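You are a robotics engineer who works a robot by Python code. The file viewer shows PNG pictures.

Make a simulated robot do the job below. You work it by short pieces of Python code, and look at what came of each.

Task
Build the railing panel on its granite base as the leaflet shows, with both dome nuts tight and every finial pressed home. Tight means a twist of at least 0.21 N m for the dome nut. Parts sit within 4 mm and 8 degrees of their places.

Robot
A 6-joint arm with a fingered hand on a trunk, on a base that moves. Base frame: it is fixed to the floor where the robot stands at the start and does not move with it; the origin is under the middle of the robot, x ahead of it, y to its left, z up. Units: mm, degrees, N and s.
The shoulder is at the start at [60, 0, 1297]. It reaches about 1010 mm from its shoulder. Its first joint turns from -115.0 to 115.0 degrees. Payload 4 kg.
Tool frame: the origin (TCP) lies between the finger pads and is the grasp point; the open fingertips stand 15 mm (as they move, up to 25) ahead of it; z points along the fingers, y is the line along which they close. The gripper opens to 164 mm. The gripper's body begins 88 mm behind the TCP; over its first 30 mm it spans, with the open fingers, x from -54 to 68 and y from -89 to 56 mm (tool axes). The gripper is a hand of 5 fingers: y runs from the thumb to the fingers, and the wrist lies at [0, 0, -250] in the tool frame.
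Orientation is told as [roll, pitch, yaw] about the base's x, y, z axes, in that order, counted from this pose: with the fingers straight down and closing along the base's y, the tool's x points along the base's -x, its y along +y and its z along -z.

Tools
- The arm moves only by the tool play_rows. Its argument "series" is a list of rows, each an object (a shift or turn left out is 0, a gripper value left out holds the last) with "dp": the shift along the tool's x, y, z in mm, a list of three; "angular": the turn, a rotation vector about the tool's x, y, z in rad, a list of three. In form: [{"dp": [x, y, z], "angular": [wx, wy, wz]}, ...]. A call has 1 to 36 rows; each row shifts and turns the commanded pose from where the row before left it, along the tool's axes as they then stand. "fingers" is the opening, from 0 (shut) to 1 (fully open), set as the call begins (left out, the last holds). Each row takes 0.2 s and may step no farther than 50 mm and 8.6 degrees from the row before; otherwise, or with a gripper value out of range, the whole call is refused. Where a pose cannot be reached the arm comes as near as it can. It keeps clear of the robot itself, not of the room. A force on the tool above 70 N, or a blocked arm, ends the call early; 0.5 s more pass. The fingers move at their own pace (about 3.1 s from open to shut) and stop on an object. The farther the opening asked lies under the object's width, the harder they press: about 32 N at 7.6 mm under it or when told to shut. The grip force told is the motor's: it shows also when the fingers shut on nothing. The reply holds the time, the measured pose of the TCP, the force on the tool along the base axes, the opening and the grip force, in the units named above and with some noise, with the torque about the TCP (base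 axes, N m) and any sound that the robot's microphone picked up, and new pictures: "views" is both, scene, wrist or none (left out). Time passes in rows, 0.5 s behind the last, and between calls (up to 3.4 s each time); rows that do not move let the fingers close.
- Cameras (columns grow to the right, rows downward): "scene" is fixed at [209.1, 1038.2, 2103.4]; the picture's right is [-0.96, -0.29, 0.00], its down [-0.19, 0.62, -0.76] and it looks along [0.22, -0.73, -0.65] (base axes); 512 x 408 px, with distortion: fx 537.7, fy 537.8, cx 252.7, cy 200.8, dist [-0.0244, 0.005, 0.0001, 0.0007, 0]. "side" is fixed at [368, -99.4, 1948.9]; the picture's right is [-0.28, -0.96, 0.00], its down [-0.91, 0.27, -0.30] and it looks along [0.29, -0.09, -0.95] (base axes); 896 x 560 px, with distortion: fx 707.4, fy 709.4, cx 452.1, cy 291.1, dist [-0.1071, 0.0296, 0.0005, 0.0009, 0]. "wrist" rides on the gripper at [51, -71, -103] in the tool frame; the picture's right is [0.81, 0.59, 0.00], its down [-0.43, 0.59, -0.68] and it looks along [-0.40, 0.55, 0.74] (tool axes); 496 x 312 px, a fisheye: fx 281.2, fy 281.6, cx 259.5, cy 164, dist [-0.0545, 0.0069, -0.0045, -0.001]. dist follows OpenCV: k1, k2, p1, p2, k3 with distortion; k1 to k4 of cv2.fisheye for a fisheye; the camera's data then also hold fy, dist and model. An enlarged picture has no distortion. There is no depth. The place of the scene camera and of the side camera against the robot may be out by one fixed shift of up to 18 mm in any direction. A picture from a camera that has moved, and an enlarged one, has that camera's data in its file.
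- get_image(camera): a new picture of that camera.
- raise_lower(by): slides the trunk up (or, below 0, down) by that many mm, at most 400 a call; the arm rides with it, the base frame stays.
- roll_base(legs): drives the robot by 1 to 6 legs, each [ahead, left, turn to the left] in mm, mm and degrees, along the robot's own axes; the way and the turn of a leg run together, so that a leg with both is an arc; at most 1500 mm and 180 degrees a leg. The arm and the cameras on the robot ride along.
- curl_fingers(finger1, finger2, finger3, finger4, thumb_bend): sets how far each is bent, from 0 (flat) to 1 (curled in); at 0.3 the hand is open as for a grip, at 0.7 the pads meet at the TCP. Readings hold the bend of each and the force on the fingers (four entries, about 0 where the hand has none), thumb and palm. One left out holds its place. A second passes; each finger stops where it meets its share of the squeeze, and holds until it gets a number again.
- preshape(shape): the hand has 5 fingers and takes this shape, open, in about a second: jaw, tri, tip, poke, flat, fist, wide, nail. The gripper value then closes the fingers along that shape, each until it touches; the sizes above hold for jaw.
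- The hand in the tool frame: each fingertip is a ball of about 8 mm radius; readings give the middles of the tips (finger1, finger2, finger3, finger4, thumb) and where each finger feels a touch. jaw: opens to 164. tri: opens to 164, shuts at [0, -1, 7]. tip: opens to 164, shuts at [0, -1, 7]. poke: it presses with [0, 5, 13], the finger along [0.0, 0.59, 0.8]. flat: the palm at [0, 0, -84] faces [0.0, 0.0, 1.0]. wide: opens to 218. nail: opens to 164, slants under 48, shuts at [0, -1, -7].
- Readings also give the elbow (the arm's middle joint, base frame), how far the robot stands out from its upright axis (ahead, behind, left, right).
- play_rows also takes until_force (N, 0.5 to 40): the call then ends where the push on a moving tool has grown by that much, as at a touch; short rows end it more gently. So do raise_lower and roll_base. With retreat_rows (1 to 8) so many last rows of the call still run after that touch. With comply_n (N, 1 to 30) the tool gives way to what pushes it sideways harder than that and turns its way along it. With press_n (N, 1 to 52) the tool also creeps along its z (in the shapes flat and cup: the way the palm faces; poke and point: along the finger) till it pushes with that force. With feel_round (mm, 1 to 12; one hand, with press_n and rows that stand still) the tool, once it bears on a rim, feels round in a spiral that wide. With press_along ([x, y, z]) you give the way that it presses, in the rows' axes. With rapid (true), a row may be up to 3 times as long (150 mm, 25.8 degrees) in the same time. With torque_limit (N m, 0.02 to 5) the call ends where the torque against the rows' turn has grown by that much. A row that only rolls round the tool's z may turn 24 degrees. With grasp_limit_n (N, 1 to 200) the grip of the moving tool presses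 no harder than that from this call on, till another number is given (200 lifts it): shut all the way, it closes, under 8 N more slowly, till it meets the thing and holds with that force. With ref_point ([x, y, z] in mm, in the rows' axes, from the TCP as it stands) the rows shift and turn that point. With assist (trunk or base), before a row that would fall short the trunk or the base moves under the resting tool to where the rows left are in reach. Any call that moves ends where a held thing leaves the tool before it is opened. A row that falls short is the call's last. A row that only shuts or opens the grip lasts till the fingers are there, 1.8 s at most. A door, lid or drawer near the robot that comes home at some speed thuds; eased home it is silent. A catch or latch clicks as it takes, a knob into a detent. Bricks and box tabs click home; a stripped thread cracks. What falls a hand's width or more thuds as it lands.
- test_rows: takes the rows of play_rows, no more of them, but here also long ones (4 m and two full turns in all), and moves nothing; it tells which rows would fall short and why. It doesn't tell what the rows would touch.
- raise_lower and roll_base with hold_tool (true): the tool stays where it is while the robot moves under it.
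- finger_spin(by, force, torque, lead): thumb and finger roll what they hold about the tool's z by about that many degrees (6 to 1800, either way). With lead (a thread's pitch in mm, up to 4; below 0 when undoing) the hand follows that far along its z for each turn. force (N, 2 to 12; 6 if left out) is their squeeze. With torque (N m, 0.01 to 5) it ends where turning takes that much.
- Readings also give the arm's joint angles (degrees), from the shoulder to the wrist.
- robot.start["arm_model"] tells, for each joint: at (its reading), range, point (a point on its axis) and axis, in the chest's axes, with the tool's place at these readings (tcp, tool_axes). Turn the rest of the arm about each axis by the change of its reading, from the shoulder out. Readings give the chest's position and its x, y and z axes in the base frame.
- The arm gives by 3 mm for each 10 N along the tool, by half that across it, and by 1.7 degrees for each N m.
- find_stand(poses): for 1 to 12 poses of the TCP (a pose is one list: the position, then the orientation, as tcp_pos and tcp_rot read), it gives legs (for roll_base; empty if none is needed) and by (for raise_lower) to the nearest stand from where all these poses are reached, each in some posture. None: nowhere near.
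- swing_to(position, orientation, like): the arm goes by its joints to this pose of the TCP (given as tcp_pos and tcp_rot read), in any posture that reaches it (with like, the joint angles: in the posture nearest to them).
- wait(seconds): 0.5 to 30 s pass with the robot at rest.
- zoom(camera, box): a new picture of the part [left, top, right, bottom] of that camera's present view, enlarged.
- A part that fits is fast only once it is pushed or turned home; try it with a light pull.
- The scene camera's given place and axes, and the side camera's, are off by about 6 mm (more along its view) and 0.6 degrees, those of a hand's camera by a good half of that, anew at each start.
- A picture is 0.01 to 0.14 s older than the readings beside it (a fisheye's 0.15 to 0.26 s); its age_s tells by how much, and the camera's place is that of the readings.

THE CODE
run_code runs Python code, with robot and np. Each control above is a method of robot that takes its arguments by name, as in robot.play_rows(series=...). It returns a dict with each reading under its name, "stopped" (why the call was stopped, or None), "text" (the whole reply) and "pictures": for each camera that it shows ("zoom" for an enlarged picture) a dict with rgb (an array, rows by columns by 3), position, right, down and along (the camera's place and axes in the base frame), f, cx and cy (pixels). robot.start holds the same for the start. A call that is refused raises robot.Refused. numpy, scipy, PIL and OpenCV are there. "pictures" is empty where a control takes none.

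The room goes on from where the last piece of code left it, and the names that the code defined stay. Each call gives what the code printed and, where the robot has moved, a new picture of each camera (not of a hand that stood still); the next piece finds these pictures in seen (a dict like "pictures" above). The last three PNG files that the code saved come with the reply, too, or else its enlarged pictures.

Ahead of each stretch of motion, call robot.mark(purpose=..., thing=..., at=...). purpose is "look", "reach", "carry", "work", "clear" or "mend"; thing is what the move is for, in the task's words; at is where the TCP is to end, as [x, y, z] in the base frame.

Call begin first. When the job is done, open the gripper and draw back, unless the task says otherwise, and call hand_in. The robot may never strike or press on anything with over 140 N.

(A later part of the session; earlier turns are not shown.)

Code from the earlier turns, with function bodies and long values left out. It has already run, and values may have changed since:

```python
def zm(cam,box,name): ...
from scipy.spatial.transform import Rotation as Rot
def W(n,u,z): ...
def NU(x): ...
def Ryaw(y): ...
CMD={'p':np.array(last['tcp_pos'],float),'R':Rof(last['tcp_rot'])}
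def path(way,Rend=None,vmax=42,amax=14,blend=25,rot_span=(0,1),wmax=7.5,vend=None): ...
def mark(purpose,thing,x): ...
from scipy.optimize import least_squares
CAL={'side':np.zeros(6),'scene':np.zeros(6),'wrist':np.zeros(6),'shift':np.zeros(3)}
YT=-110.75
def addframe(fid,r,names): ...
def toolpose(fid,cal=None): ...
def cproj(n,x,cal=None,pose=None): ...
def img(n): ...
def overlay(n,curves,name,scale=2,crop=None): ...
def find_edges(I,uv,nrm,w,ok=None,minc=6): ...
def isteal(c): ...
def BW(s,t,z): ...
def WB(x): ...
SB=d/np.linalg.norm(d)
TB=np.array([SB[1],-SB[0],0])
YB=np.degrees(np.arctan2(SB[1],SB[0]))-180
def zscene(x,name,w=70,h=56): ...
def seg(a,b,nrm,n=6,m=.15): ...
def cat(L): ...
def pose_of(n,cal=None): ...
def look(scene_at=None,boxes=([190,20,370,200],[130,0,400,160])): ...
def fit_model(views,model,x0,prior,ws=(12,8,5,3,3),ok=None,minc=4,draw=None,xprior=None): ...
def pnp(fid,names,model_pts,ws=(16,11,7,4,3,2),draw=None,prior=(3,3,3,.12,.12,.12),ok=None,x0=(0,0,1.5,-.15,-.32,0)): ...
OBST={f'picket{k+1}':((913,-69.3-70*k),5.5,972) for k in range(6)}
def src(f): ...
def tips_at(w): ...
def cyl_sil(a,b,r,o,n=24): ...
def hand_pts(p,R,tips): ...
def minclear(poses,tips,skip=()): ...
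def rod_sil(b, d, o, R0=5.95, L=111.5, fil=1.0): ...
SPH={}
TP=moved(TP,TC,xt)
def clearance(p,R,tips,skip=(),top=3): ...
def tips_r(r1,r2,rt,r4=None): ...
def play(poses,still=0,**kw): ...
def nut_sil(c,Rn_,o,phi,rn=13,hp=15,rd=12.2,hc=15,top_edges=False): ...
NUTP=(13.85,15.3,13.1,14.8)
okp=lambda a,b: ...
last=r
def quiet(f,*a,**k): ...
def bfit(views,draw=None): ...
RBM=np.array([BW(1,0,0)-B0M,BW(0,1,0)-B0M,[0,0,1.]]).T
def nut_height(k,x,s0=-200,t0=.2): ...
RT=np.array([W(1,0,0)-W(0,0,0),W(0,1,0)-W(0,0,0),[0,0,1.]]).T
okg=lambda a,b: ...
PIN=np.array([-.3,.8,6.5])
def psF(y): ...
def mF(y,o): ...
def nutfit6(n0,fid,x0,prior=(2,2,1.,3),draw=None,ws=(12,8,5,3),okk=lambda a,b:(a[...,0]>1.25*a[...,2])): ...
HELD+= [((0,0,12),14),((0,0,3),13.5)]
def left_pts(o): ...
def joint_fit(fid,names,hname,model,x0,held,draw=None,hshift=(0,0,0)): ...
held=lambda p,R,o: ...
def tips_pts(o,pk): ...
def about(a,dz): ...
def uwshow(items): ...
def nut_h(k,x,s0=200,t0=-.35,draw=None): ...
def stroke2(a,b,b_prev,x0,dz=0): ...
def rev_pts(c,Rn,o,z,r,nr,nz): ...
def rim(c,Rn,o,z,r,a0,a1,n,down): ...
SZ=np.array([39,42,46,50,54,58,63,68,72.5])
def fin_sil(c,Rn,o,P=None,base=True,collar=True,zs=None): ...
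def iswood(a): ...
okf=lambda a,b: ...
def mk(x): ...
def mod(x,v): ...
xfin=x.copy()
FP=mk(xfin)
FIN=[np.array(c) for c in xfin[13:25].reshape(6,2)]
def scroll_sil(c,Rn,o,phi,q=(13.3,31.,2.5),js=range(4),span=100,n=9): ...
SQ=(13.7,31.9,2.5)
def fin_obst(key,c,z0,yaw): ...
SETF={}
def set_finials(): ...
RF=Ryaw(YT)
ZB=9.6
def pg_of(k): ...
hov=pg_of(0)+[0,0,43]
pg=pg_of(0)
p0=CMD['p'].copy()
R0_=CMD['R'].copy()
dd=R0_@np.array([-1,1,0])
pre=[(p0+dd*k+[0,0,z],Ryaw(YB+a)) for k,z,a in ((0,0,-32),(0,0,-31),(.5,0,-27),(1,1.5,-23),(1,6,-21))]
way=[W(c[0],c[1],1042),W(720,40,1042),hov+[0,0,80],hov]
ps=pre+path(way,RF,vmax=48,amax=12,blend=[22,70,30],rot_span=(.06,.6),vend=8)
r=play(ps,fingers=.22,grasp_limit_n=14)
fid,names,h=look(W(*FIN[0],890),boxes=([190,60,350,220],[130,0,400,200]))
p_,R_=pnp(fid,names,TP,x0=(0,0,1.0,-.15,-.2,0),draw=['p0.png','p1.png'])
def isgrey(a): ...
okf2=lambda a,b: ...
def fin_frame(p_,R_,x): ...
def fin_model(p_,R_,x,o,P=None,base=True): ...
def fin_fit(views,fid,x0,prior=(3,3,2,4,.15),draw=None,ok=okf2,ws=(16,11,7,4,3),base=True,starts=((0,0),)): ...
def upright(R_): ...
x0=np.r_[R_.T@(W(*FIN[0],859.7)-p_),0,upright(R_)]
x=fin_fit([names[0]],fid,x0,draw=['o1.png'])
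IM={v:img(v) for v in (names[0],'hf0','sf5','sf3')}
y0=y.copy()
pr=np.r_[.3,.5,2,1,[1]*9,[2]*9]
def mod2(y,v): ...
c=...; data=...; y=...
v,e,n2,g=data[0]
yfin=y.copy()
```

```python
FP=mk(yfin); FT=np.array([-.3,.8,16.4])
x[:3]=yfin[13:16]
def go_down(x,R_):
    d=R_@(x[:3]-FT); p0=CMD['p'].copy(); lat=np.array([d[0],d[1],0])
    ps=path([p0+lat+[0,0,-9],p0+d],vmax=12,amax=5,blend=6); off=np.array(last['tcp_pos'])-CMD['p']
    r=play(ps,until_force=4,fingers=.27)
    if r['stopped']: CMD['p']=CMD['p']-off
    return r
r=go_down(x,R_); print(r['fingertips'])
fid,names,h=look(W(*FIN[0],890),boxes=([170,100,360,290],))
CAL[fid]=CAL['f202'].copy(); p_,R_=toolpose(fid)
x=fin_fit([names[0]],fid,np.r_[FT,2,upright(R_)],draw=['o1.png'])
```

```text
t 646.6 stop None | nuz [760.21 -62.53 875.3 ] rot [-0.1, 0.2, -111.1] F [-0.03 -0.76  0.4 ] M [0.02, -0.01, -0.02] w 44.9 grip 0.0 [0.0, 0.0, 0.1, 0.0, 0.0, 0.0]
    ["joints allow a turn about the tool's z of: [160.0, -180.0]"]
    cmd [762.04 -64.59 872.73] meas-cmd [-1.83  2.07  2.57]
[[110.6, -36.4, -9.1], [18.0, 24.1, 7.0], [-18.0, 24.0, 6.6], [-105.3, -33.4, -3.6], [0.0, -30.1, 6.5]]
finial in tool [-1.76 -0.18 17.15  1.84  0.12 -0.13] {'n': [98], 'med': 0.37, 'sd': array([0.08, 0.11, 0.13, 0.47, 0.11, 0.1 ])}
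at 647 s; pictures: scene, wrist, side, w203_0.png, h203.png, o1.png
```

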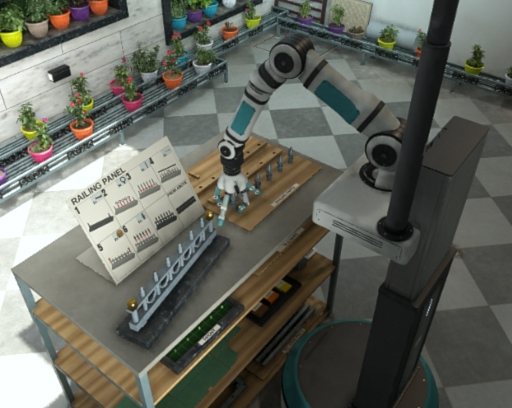

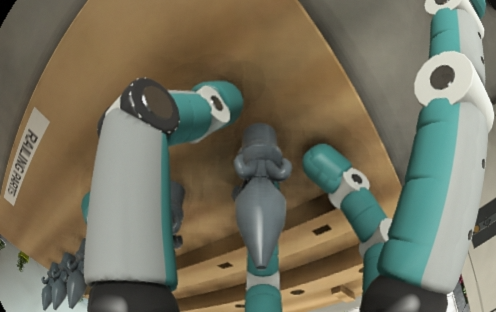

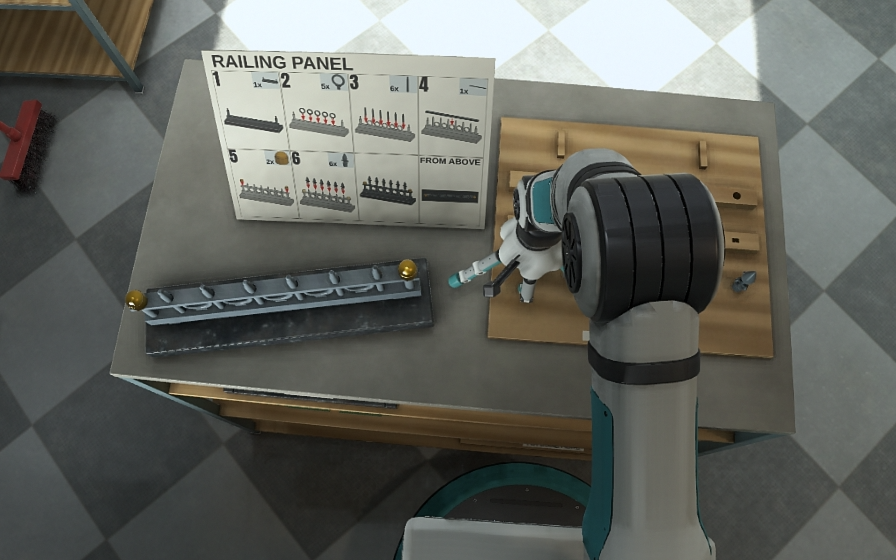

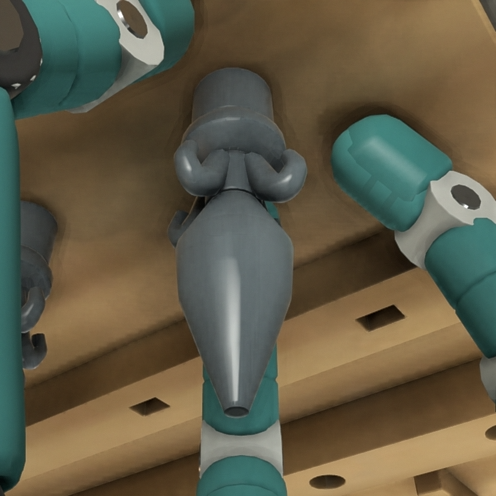

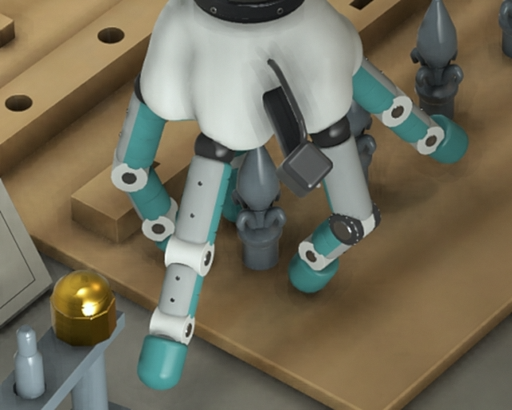

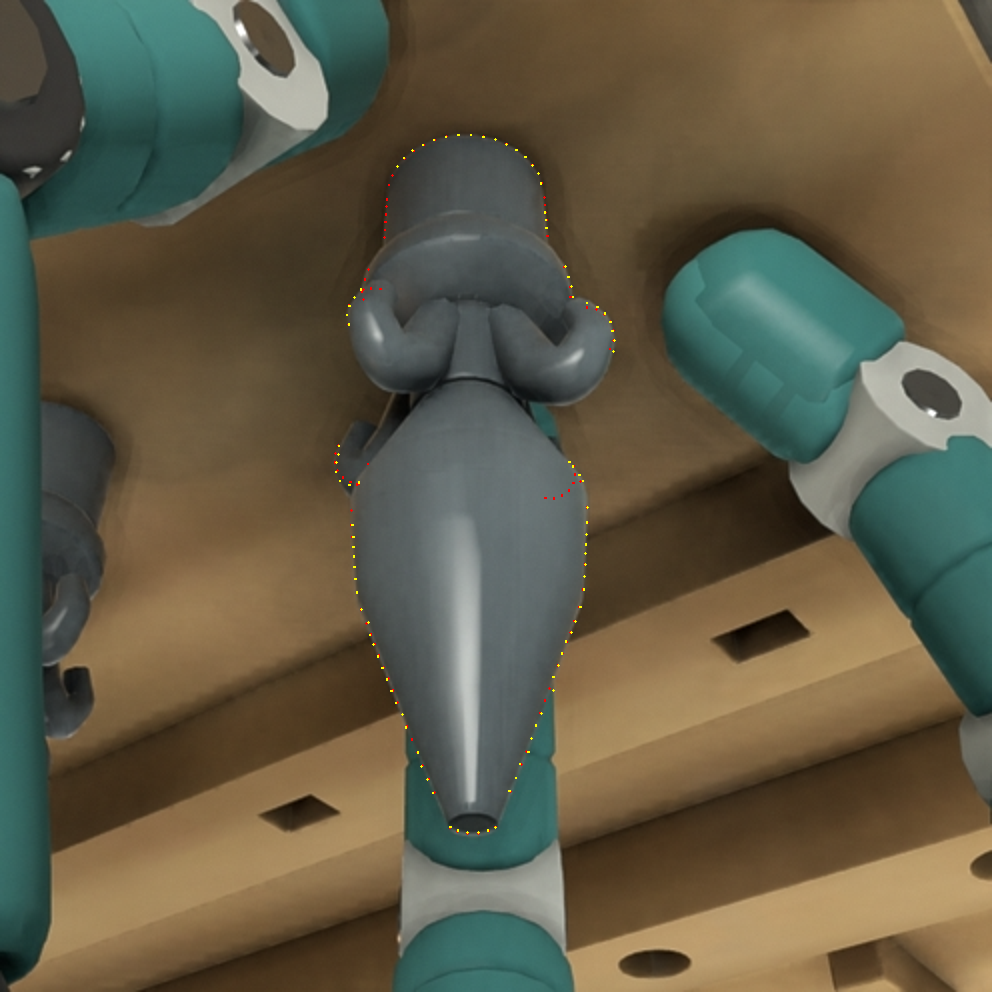

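```python
def close_on(x,R_,lim=14):
    d=R_@(x[:3]-FT); p0=CMD['p'].copy()
    r=play([(p0+d,CMD['R'])],still=4,fingers=0,grasp_limit_n=lim); print(r['fingertips'],r['touch']); return r
r=close_on(x,R_)
fid,names,h=look(W(*FIN[0],890),boxes=([170,100,360,290],))
CAL[fid]=CAL['f202'].copy(); p_,R_=toolpose(fid)
x=fin_fit([names[0]],fid,np.r_[FT,2,upright(R_)],prior=(3,3,1,4,2),draw=['o1.png'])
```

```text
t 648.0 stop None | nuz [760.41 -64.48 874.2 ] rot [0.3, 0.2, -111.0] F [ 2.31 -0.74  3.9 ] M [-0.06, -0.02, 0.01] w 15.7 grip 0.1 [0.0, 1.7, 3.4, 0.0, 0.8, 0.0]
    ['mean force: [0.54, -0.6, 2.67]', 'touch: [-, [7.9, 10.0, 14.1], [-9.8, 9.1, 13.9], -, [-1.3, -9.4, 5.9]]', "joints allow a turn about the tool's z of: [160.0, -180.0]"]
    cmd [761.05 -66.05 871.97] meas-cmd [-0.65  1.57  2.23]
[[110.6, -36.4, -9.1], [8.9, 12.0, 6.2], [-9.0, 12.5, 6.9], [-112.2, -36.1, -10.4], [-0.2, -16.6, 5.8]] [None, [7.9, 10.0, 14.1], [-9.8, 9.1, 13.9], None, [-1.3, -9.4, 5.9]]
finial in tool [-0.9   0.07 16.25  2.11  0.22 -0.2 ] {'n': [87], 'med': 0.28, 'sd': array([0.08, 0.15, 0.18, 0.49, 0.26, 0.17])}
at 648 s; pictures: scene, wrist, side, w204_0.png, h204.png, o1.png
```

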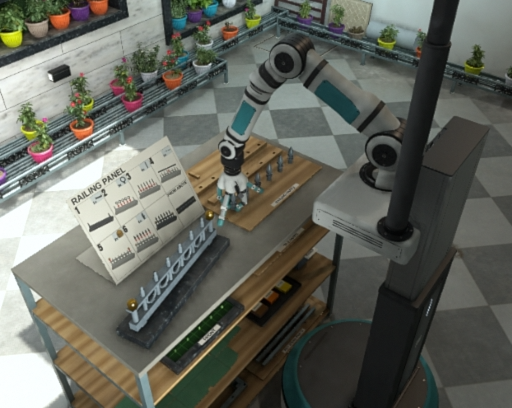

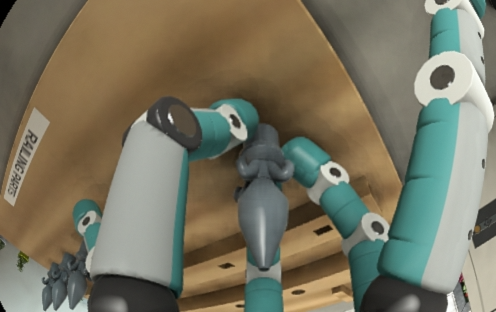

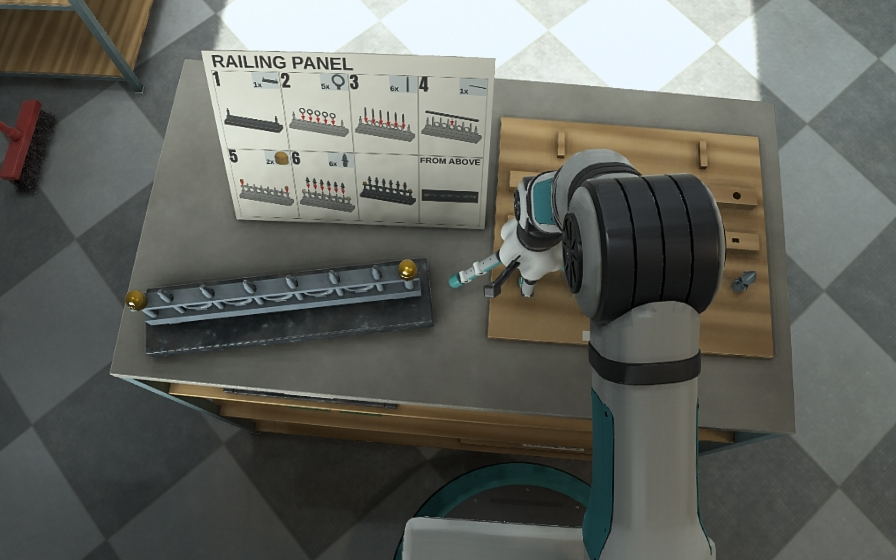

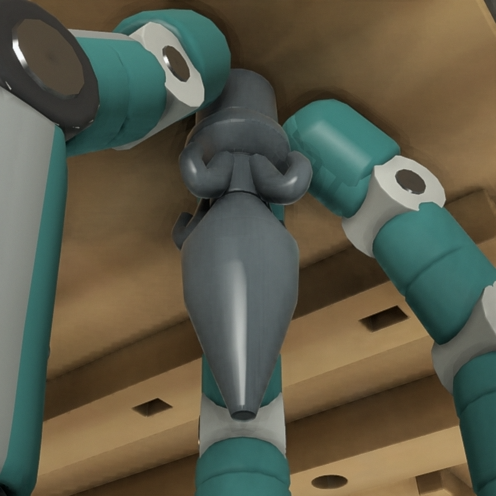

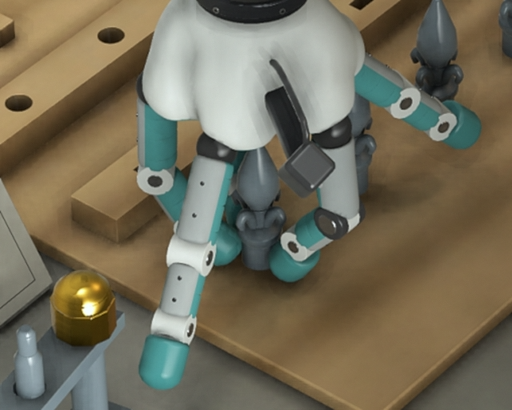

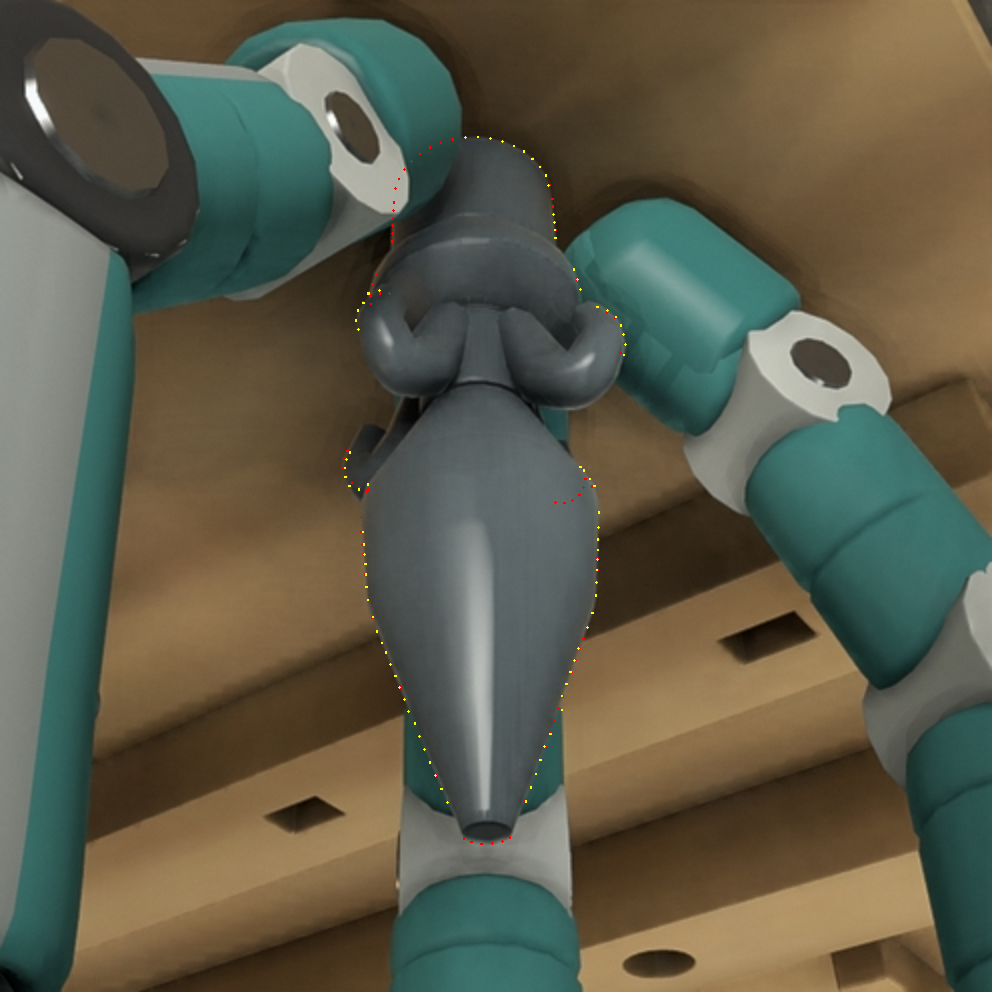

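```python
p0=CMD['p'].copy()
r=play([(p0+[0,0,.8],CMD['R'])],still=1); print(r['fingertips'],r['touch'])
fid,names,h=look(W(*FIN[0],890),boxes=([170,100,360,290],))
CAL[fid]=CAL['f202'].copy(); p_,R_=toolpose(fid)
x=fin_fit([names[0]],fid,np.r_[FT,2,upright(R_)],prior=(3,3,1,4,2),draw=['o1.png'])
```

```text
t 648.9 stop None | nuz [759.86 -64.15 873.7 ] rot [0.0, 0.2, -111.1] F [ 1.14  0.11 -0.4 ] M [0.01, -0.01, -0.03] w 15.2 grip 10.2 [0.0, 5.4, 7.7, 0.1, 8.9, 0.0]
    ['touch: [-, [5.3, 4.8, 6.2], [-6.2, 5.7, 6.8], -, [-1.5, -10.0, 6.0]]', "joints allow a turn about the tool's z of: [160.0, -180.0]"]
    cmd [761.05 -66.05 872.77] meas-cmd [-1.2   1.89  0.93]
[[100.4, -31.6, -0.1], [7.9, 10.0, 6.3], [-7.5, 10.8, 6.4], [-102.5, -33.5, -2.1], [-0.2, -14.7, 5.1]] [None, [5.3, 4.8, 6.2], [-6.2, 5.7, 6.8], None, [-1.5, -10.0, 6.0]]
finial in tool [-1.14 -0.58 15.29  4.02  0.2   0.53] {'n': [77], 'med': 0.28, 'sd': array([0.09, 0.16, 0.18, 0.47, 0.27, 0.19])}
at 649 s; pictures: scene, wrist, side, w205_0.png, h205.png, o1.png
```

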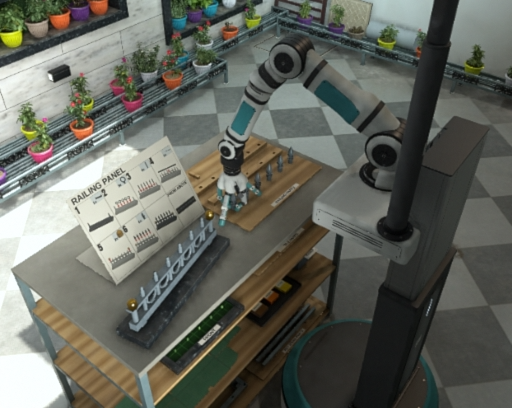

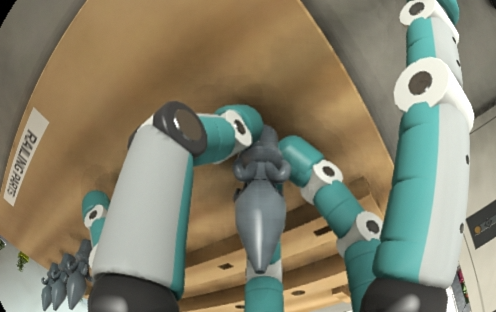

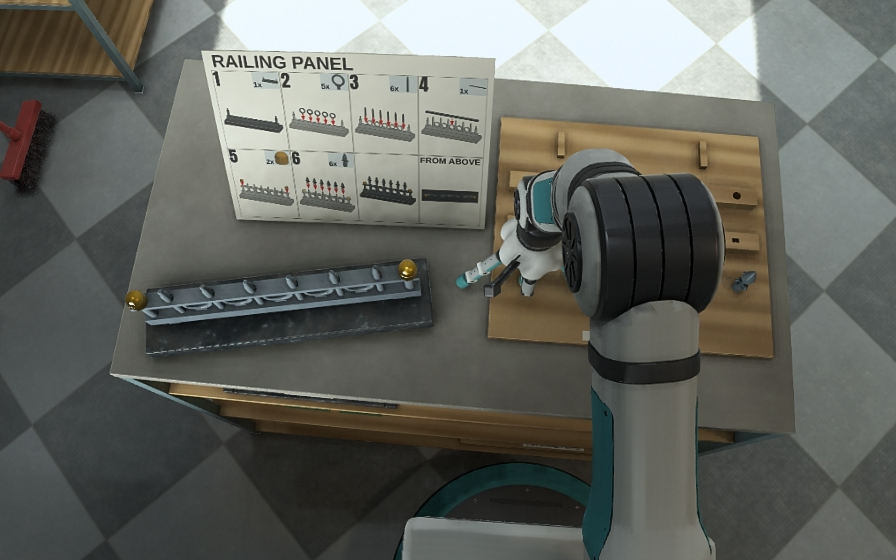

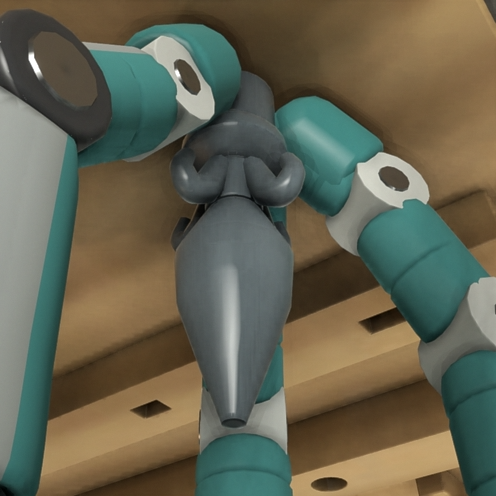

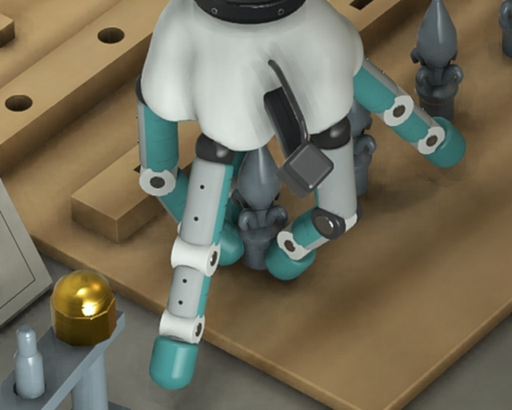

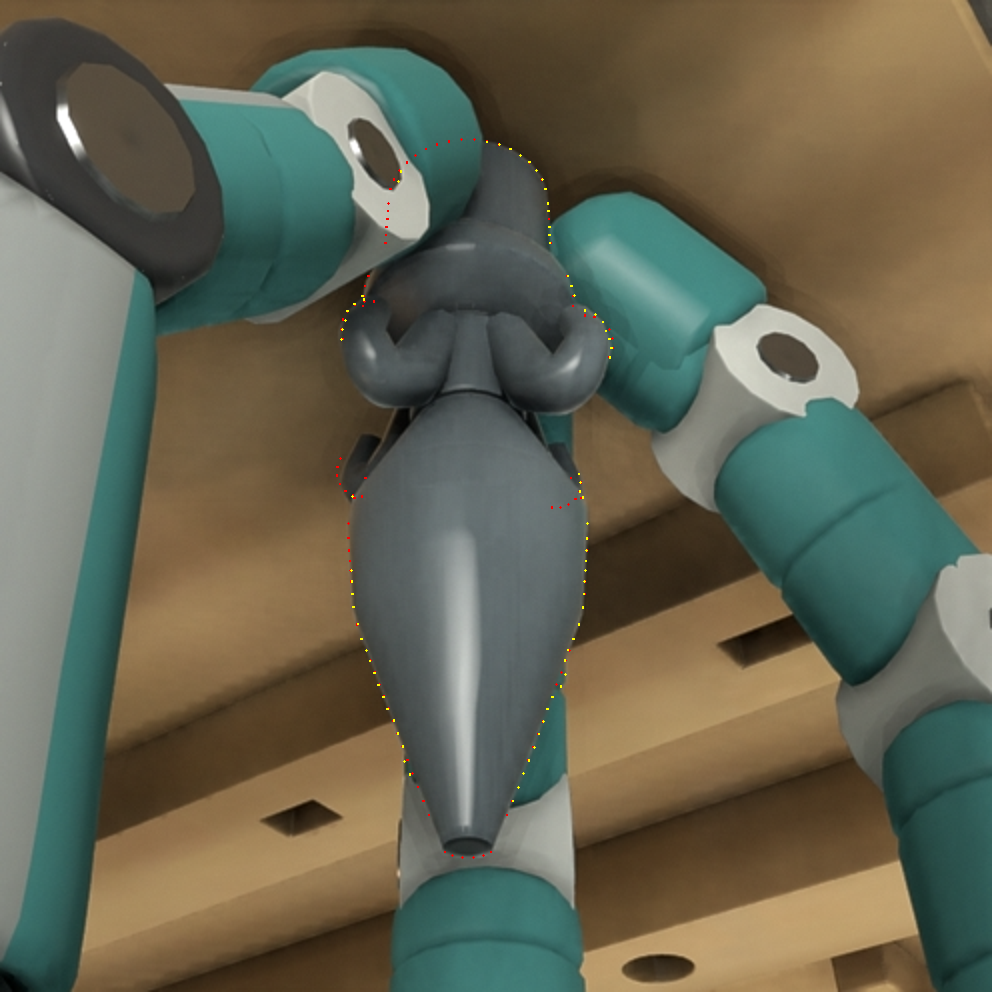

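```python
def set_held(x):
    HELD.clear()
    for z,r_ in ((6,9),(17,10.8),(32,16),(47,10.3),(55,9.4),(63,6),(72,2.5)): HELD.append(((x[0],x[1],x[2]-z-(3 if z==6 else 0)),r_))
def Rplace(x,dphi):
    return Ryaw(YB-dphi)@Rot.from_rotvec(np.radians([x[4],x[5],0])).as_matrix().T
def carry_path(k,s,x,dphi,off,hz=8):
    FIN[k]=None; set_finials(); set_held(x)
    Rp=Rplace(x,dphi); tgt=BW(s,0,89.5+hz)-Rp@x[:3]-off; c=NU(CMD['p']); e=NU(tgt)
    u1=min(c[1]+.45*(-30-c[1]),-55) if c[1]<-70 else c[1]+4
    way=[W(c[0]-2,c[1]+2,965),W(min(c[0]-20,735),max(u1,c[1]+45) if c[1]<-70 else -20,1042)]
    if c[1]<-70: way=[W(c[0]-1,c[1]+1,950),W(728,-25,1042)]
    way+=[tgt+[0,0,12]-14*SB,tgt]
    return path(way,Rp,vmax=48,amax=11,blend=[45,60,14],rot_span=(.2,.9),vend=7),tgt,Rp
xh=x.copy()
ps,tgt,Rp=carry_path(0,155,xh,2.5,np.array([0,0,2.5])+1.5*SB+1*TB)
for T_ in (tips_r(93,16,16),tips_r(108,16,16)): print(len(ps),minclear(ps[1:],T_))
print([(k,)+tuple(clearance(p,R,tips_r(100,16,16),top=1)[0]) for k,(p,R) in enumerate(ps)])
```

```text
20 (5.4, 'set155', 18)
20 (5.4, 'set155', 18)
[(0, 'fin2a', 2.1), (1, 'fin2c', 8.1), (2, 'fin2d', 18.3), (3, 'fin2d', 34.9), (4, 'nutR', 40.7), (5, 'nutR', 26.2), (6, 'nutR', 28.2), (7, 'set-155', 26.0), (8, 'nutR', 22.7), (9, 'set-155', 19.0), (10, 'set-93', 19.6), (11, 'set-31', 23.7), (12, 'set-31', 19.0), (13, 'set31', 18.0), (14, 'set93', 20.9), (15, 'set93', 17.6), (16, 'set93', 22.8), (17, 'set155', 14.9), (18, 'set155', 8.4), (19, 'set155', 5.4)]
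at 649 s; pictures: none, as the robot has not moved
```

```python
mark('carry','finial',tgt-[0,0,20])
r=play(ps); print(r['fingertips'],r['touch'])
fid,names,h=look(None,boxes=([190,20,370,200],[60,0,400,250],[170,100,360,290],[230,85,300,155]))
zscene(BW(155,0,100),'hA',50,40)
```

```text
t 653.5 stop None | nuz [ 640.43  468.16 1032.2 ] rot [0.3, -0.3, -102.7] F [ 0.27 -0.43 -0.5 ] M [-0.02, -0.02, -0.03] w 14.7 grip 13.7 [0.1, 5.7, 7.9, 0.1, 11.2, 0.0]
    ['touch: [-, [3.7, 4.3, 6.2], [-6.0, 6.0, 6.0], -, [-1.7, -10.1, 6.1]]', "joints allow a turn about the tool's z of: [120.0, -220.0]"]
    cmd [ 639.42  465.6  1027.28] meas-cmd [1.01 2.56 4.92]
[[89.2, -28.8, 4.9], [7.1, 10.4, 6.0], [-7.5, 10.8, 6.4], [-95.2, -31.0, 2.8], [-0.2, -14.7, 5.1]] [None, [3.7, 4.3, 6.2], [-6.0, 6.0, 6.0], None, [-1.7, -10.1, 6.1]]
at 653 s; pictures: scene, wrist, side, w206_2.png, w206_3.png, hA.png
```

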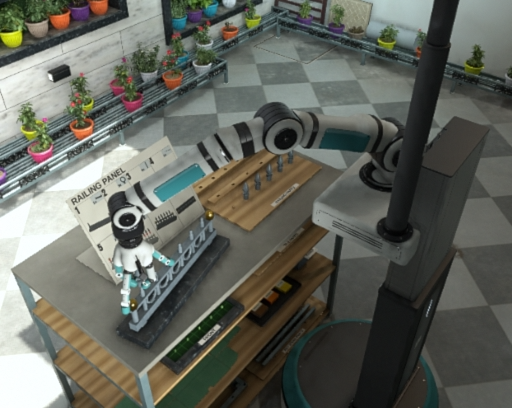

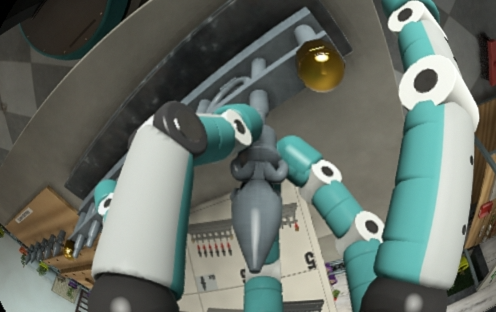

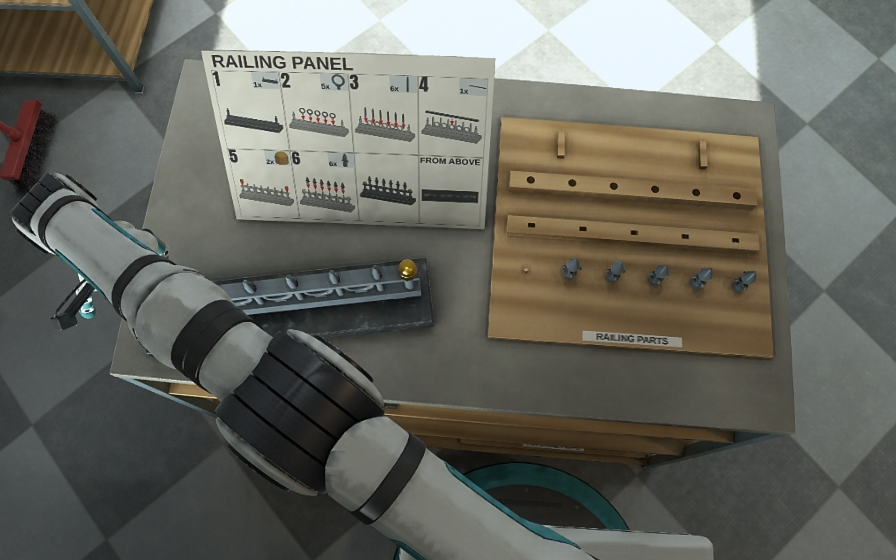

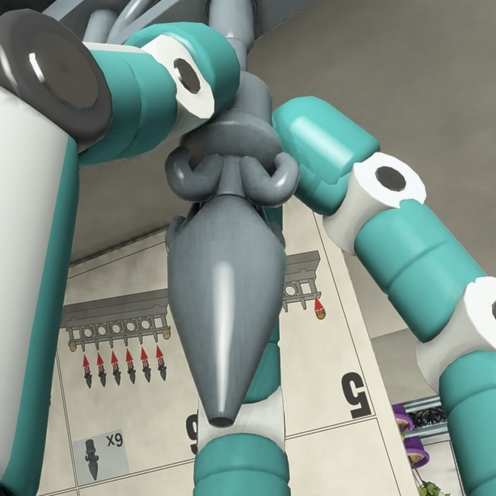

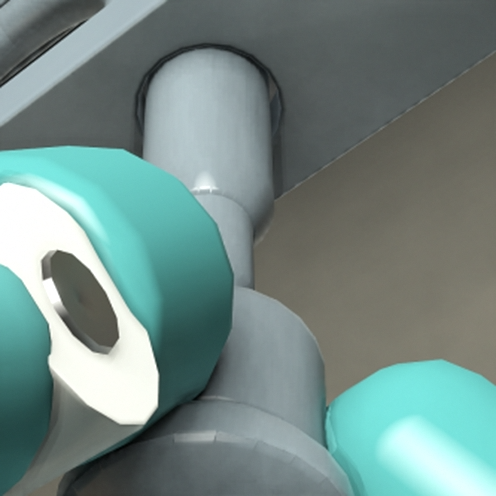

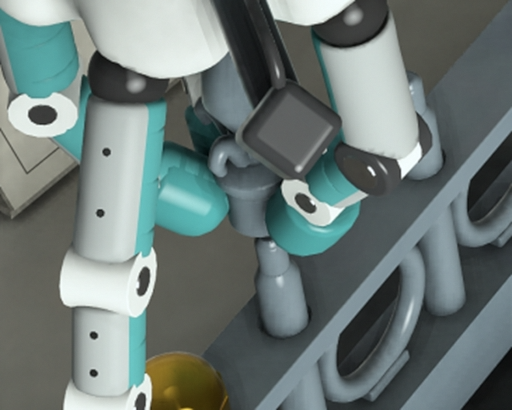

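```python
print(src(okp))
def wide_pts(o,s0,bare):
    ds,dt=-.7,.2; a,b=max(s0-170,-214),min(s0+170,214); up=np.array([0,0,1.])
    L=[seg(BW(a,-11.8+dt,57),BW(b,-11.8+dt,57),-TB,70,.01),seg(BW(max(s0-20,-214),11.6+dt,57),BW(b,11.6+dt,57),TB,40,.01),seg(BW(a,-12,0),BW(b,-12,0),-TB,70,.01)]
    if s0>20: L+=[seg(BW(215+ds,-12+dt,57),BW(215+ds,12+dt,57),SB,8,.08),seg(BW(229,-50,-38.5),BW(229,50,-38.5),SB,16,.02),seg(BW(215,-12,0),BW(215,12,0),SB,8,.05),nut_sil(BW(200,-.35,57),RBM,o,NPH[1],*NUTP)]
    for s in (155,93,31,-31,-93,-155):
        if abs(s-s0)>200: continue
        L.append(cyl_sil(BW(s,0,60),BW(s,0,73),5.95,o,n=8)); L.append(cyl_sil(BW(s,0,5),BW(s,0,25),5.95,o,n=5))
        if s in bare and s!=s0: P,Nn=rod_sil(BW(s,0,89.4)-112*up,up,o,L=112); L.append((P[105:],Nn[105:]))
    return cat(L)
NPH=[0,0]
zscene(BW(200,0,65),'hN',30,24)
e=RBM.T@(Ryaw(YB-32)@np.array([np.cos(np.radians(11)),-np.sin(np.radians(11)),0])); NPH[1]=np.degrees(np.arctan2(e[1],e[0])); print(NPH)
o=pose_of(names[0])[0]
p_,R_=pnp(fid,names[:2],wide_pts(o,155,(93,31,-31,-93,-155)),x0=[0,0,0,-.5,-.3,0],prior=(3,3,2,.2,.2,.2),ok=okp,draw=['p0.png','p1.png']); print(WB(p_),'reading',WB(np.array(last['tcp_pos'])))
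okf3=lambda a,b:(a[...,0]<1.0*a[...,2])&~isteal(a)&((b[...,0]>1.0*b[...,2])|isteal(b))
x=fin_fit([names[2]],fid,xh,prior=(2,2,1,4,2),ok=okf3,draw=['o1.png'])
c,Rn=fin_frame(p_,R_,x); print('foot',WB(c),'axis',np.degrees((RBM.T@Rn[:,2])[:2]))
```

```text
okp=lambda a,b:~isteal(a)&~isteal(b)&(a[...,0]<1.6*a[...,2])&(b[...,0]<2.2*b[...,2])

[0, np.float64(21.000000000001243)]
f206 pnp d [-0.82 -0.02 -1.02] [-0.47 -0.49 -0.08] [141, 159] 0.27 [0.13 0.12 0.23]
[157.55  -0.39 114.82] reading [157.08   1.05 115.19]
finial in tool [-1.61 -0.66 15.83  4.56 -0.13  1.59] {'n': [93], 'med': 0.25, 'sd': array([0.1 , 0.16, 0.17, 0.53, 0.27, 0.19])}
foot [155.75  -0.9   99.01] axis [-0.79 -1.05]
at 653 s; pictures: p0.png, p1.png, o1.png
```

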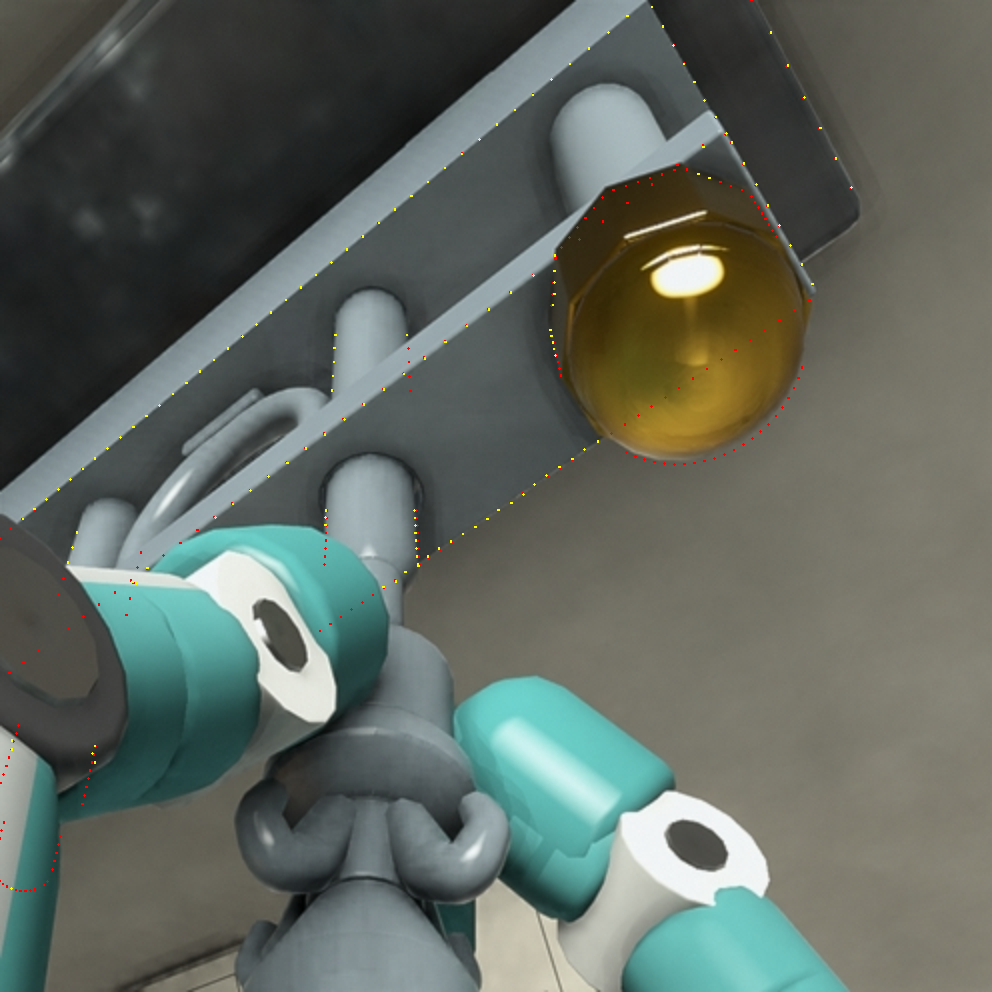

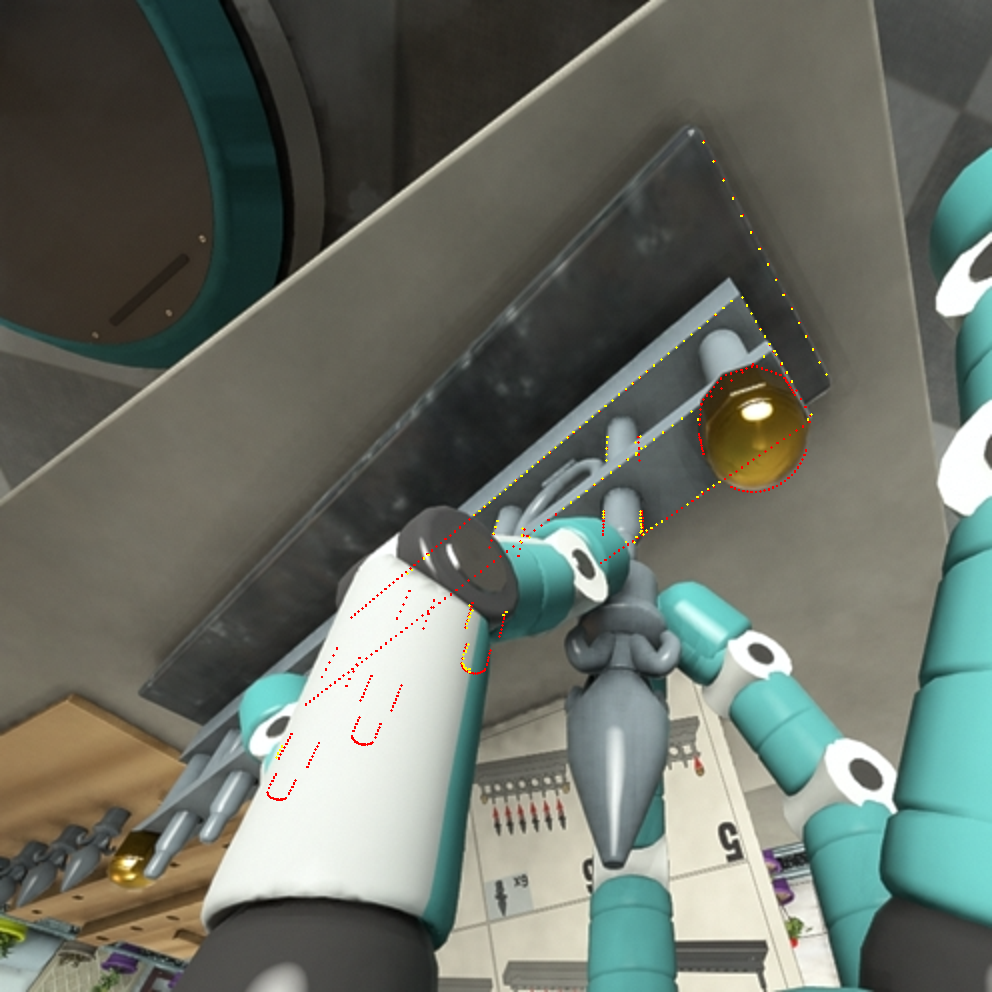

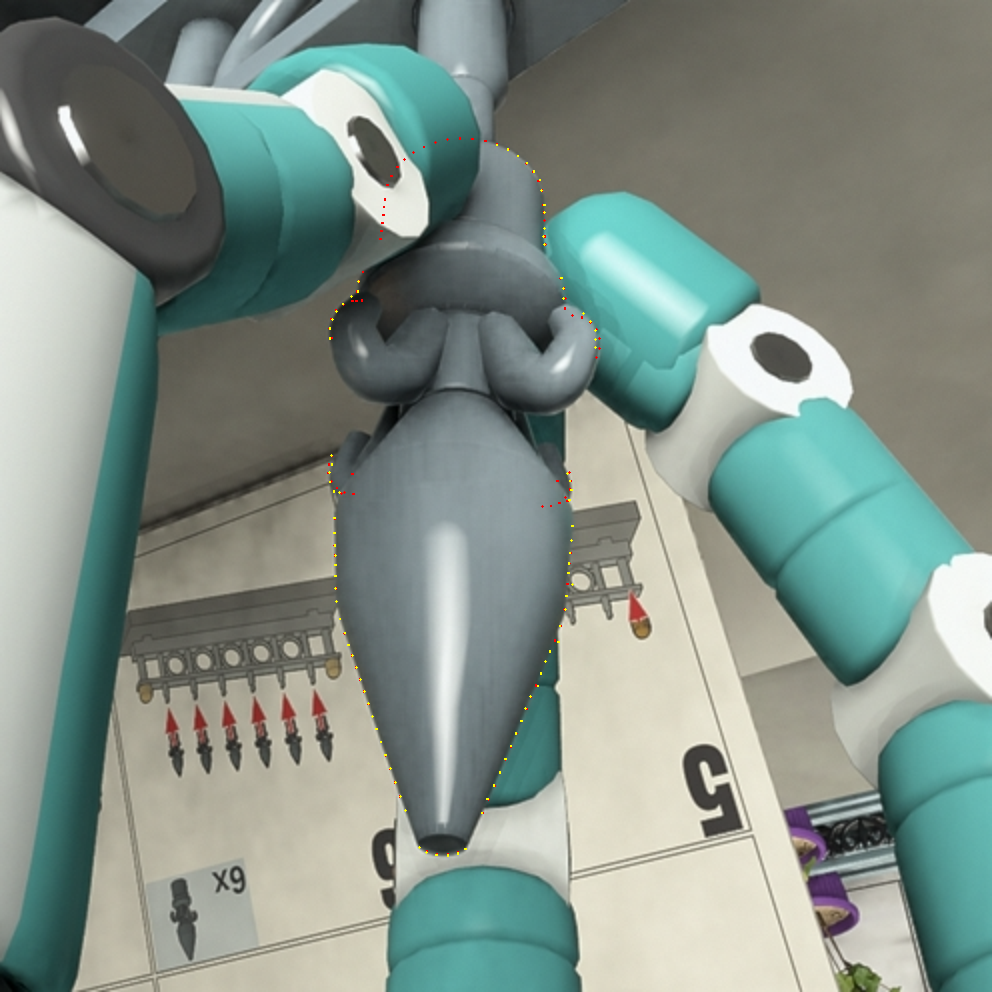

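```python
def vis_mask(P,o,p,R,tips,extra=(),margin=2.0):
    H,r_=hand_pts(p,R,tips); keep=np.linalg.norm(H-o,axis=1)>r_+12; H,r_=H[keep],r_[keep]
    if len(extra): H=np.vstack([H,[e[0] for e in extra]]); r_=np.r_[r_,[e[1] for e in extra]]
    V=P-o; D=np.linalg.norm(V,axis=1); V=V/D[:,None]; T=V@(H-o).T; d2=((H-o)**2).sum(1)[None]-T*T
    return ~((d2<(r_+margin)**2)&(T>0)&(T<D[:,None]-3)).any(1)
def wide_model(fid,o,s0,bare,done=()):
    ds,dt=-.7,.2; up=np.array([0,0,1.]); a,b=-214,214
    L=[seg(BW(a,-11.8+dt,57),BW(b,-11.8+dt,57),-TB,110,.01),seg(BW(max(s0-20,-214),11.6+dt,57),BW(b,11.6+dt,57),TB,50,.01),seg(BW(a,-12,0),BW(b,-12,0),-TB,110,.01)]
    L+=[seg(BW(215+ds,-12+dt,57),BW(215+ds,12+dt,57),SB,8,.08),seg(BW(215,-12,0),BW(215,12,0),SB,8,.05)]
    for s in (155,93,31,-31,-93,-155):
        L.append(cyl_sil(BW(s,0,60),BW(s,0,73),5.95,o,n=8))
        if abs(s-s0)<70: L.append(cyl_sil(BW(s,0,5),BW(s,0,20),5.95,o,n=5))
        if s in bare and s!=s0: L.append(cyl_sil(BW(s,0,80),BW(s,0,87),4,o,n=4))
    P,Nn=cat(L); p_,R_=toolpose(fid)
    ex=[(BW(sn,0,z),14) for sn in (200,-200) for z in (64,72)]+[(BW(s,0,78+z),r_) for s in done for z,r_ in ((6,9),(17,10.8),(32,14),(47,10.3),(57,8.5),(66,5))]
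    m=vis_mask(P,o,p_,R_,last['fingertips'],ex); P,Nn=P[m],Nn[m]
    L=[nut_sil(BW(200,-.35,NZ),RBM,o,NPH[1],*NUTP),nut_sil(BW(-200,.0,NZ),RBM,o,NPH[0],*NUTP)]
    P2,N2=cat(L); m=vis_mask(P2,o,p_,R_,last['fingertips'],ex[4:]+[(BW(s,0,z),6) for s in (155,-155) for z in (62,72,82)])
    return np.vstack([P,P2[m]]),np.vstack([Nn,N2[m]])
NZ=56.6; NPH[0]=18.
okw=lambda a,b:~isteal(a)&~isteal(b)
zm('wrist',[30,190,120,280],'wQ'); zm('wrist',[275,15,370,110],'wN'); quiet(addframe,'f206b',last,[names[0],names[1],'wQ','wN',names[3]])
CAL['f206b']=CAL[fid].copy()
mod=wide_model('f206b',o,155,(93,31,-31,-93,-155)); print(len(mod[0]))
p_,R_=pnp('f206b',[names[0],names[1],'wQ','wN',names[3]],mod,x0=[0,0,0,-.5,-.3,0],prior=(3,3,3,.25,.25,.25),ok=okw,draw=['p0.png','p1.png','p2.png','p3.png','p4.png']); print(WB(p_),'reading',WB(np.array(last['tcp_pos'])))
c,Rn=fin_frame(p_,R_,x); print('foot',WB(c),'axis',np.degrees((RBM.T@Rn[:,2])[:2]))
```

```text
163
f206b pnp d [ 0.07 -0.25 -1.69] [-0.2  -0.17 -0.14] [154, 157, 0, 101, 35] 0.35 [0.08 0.06 0.12]
[157.16   0.44 114.15] reading [157.08   1.05 115.19]
foot [155.43  -0.17  98.33] axis [-1.   -0.69]
at 653 s; pictures: p2.png, p3.png, p4.png
```

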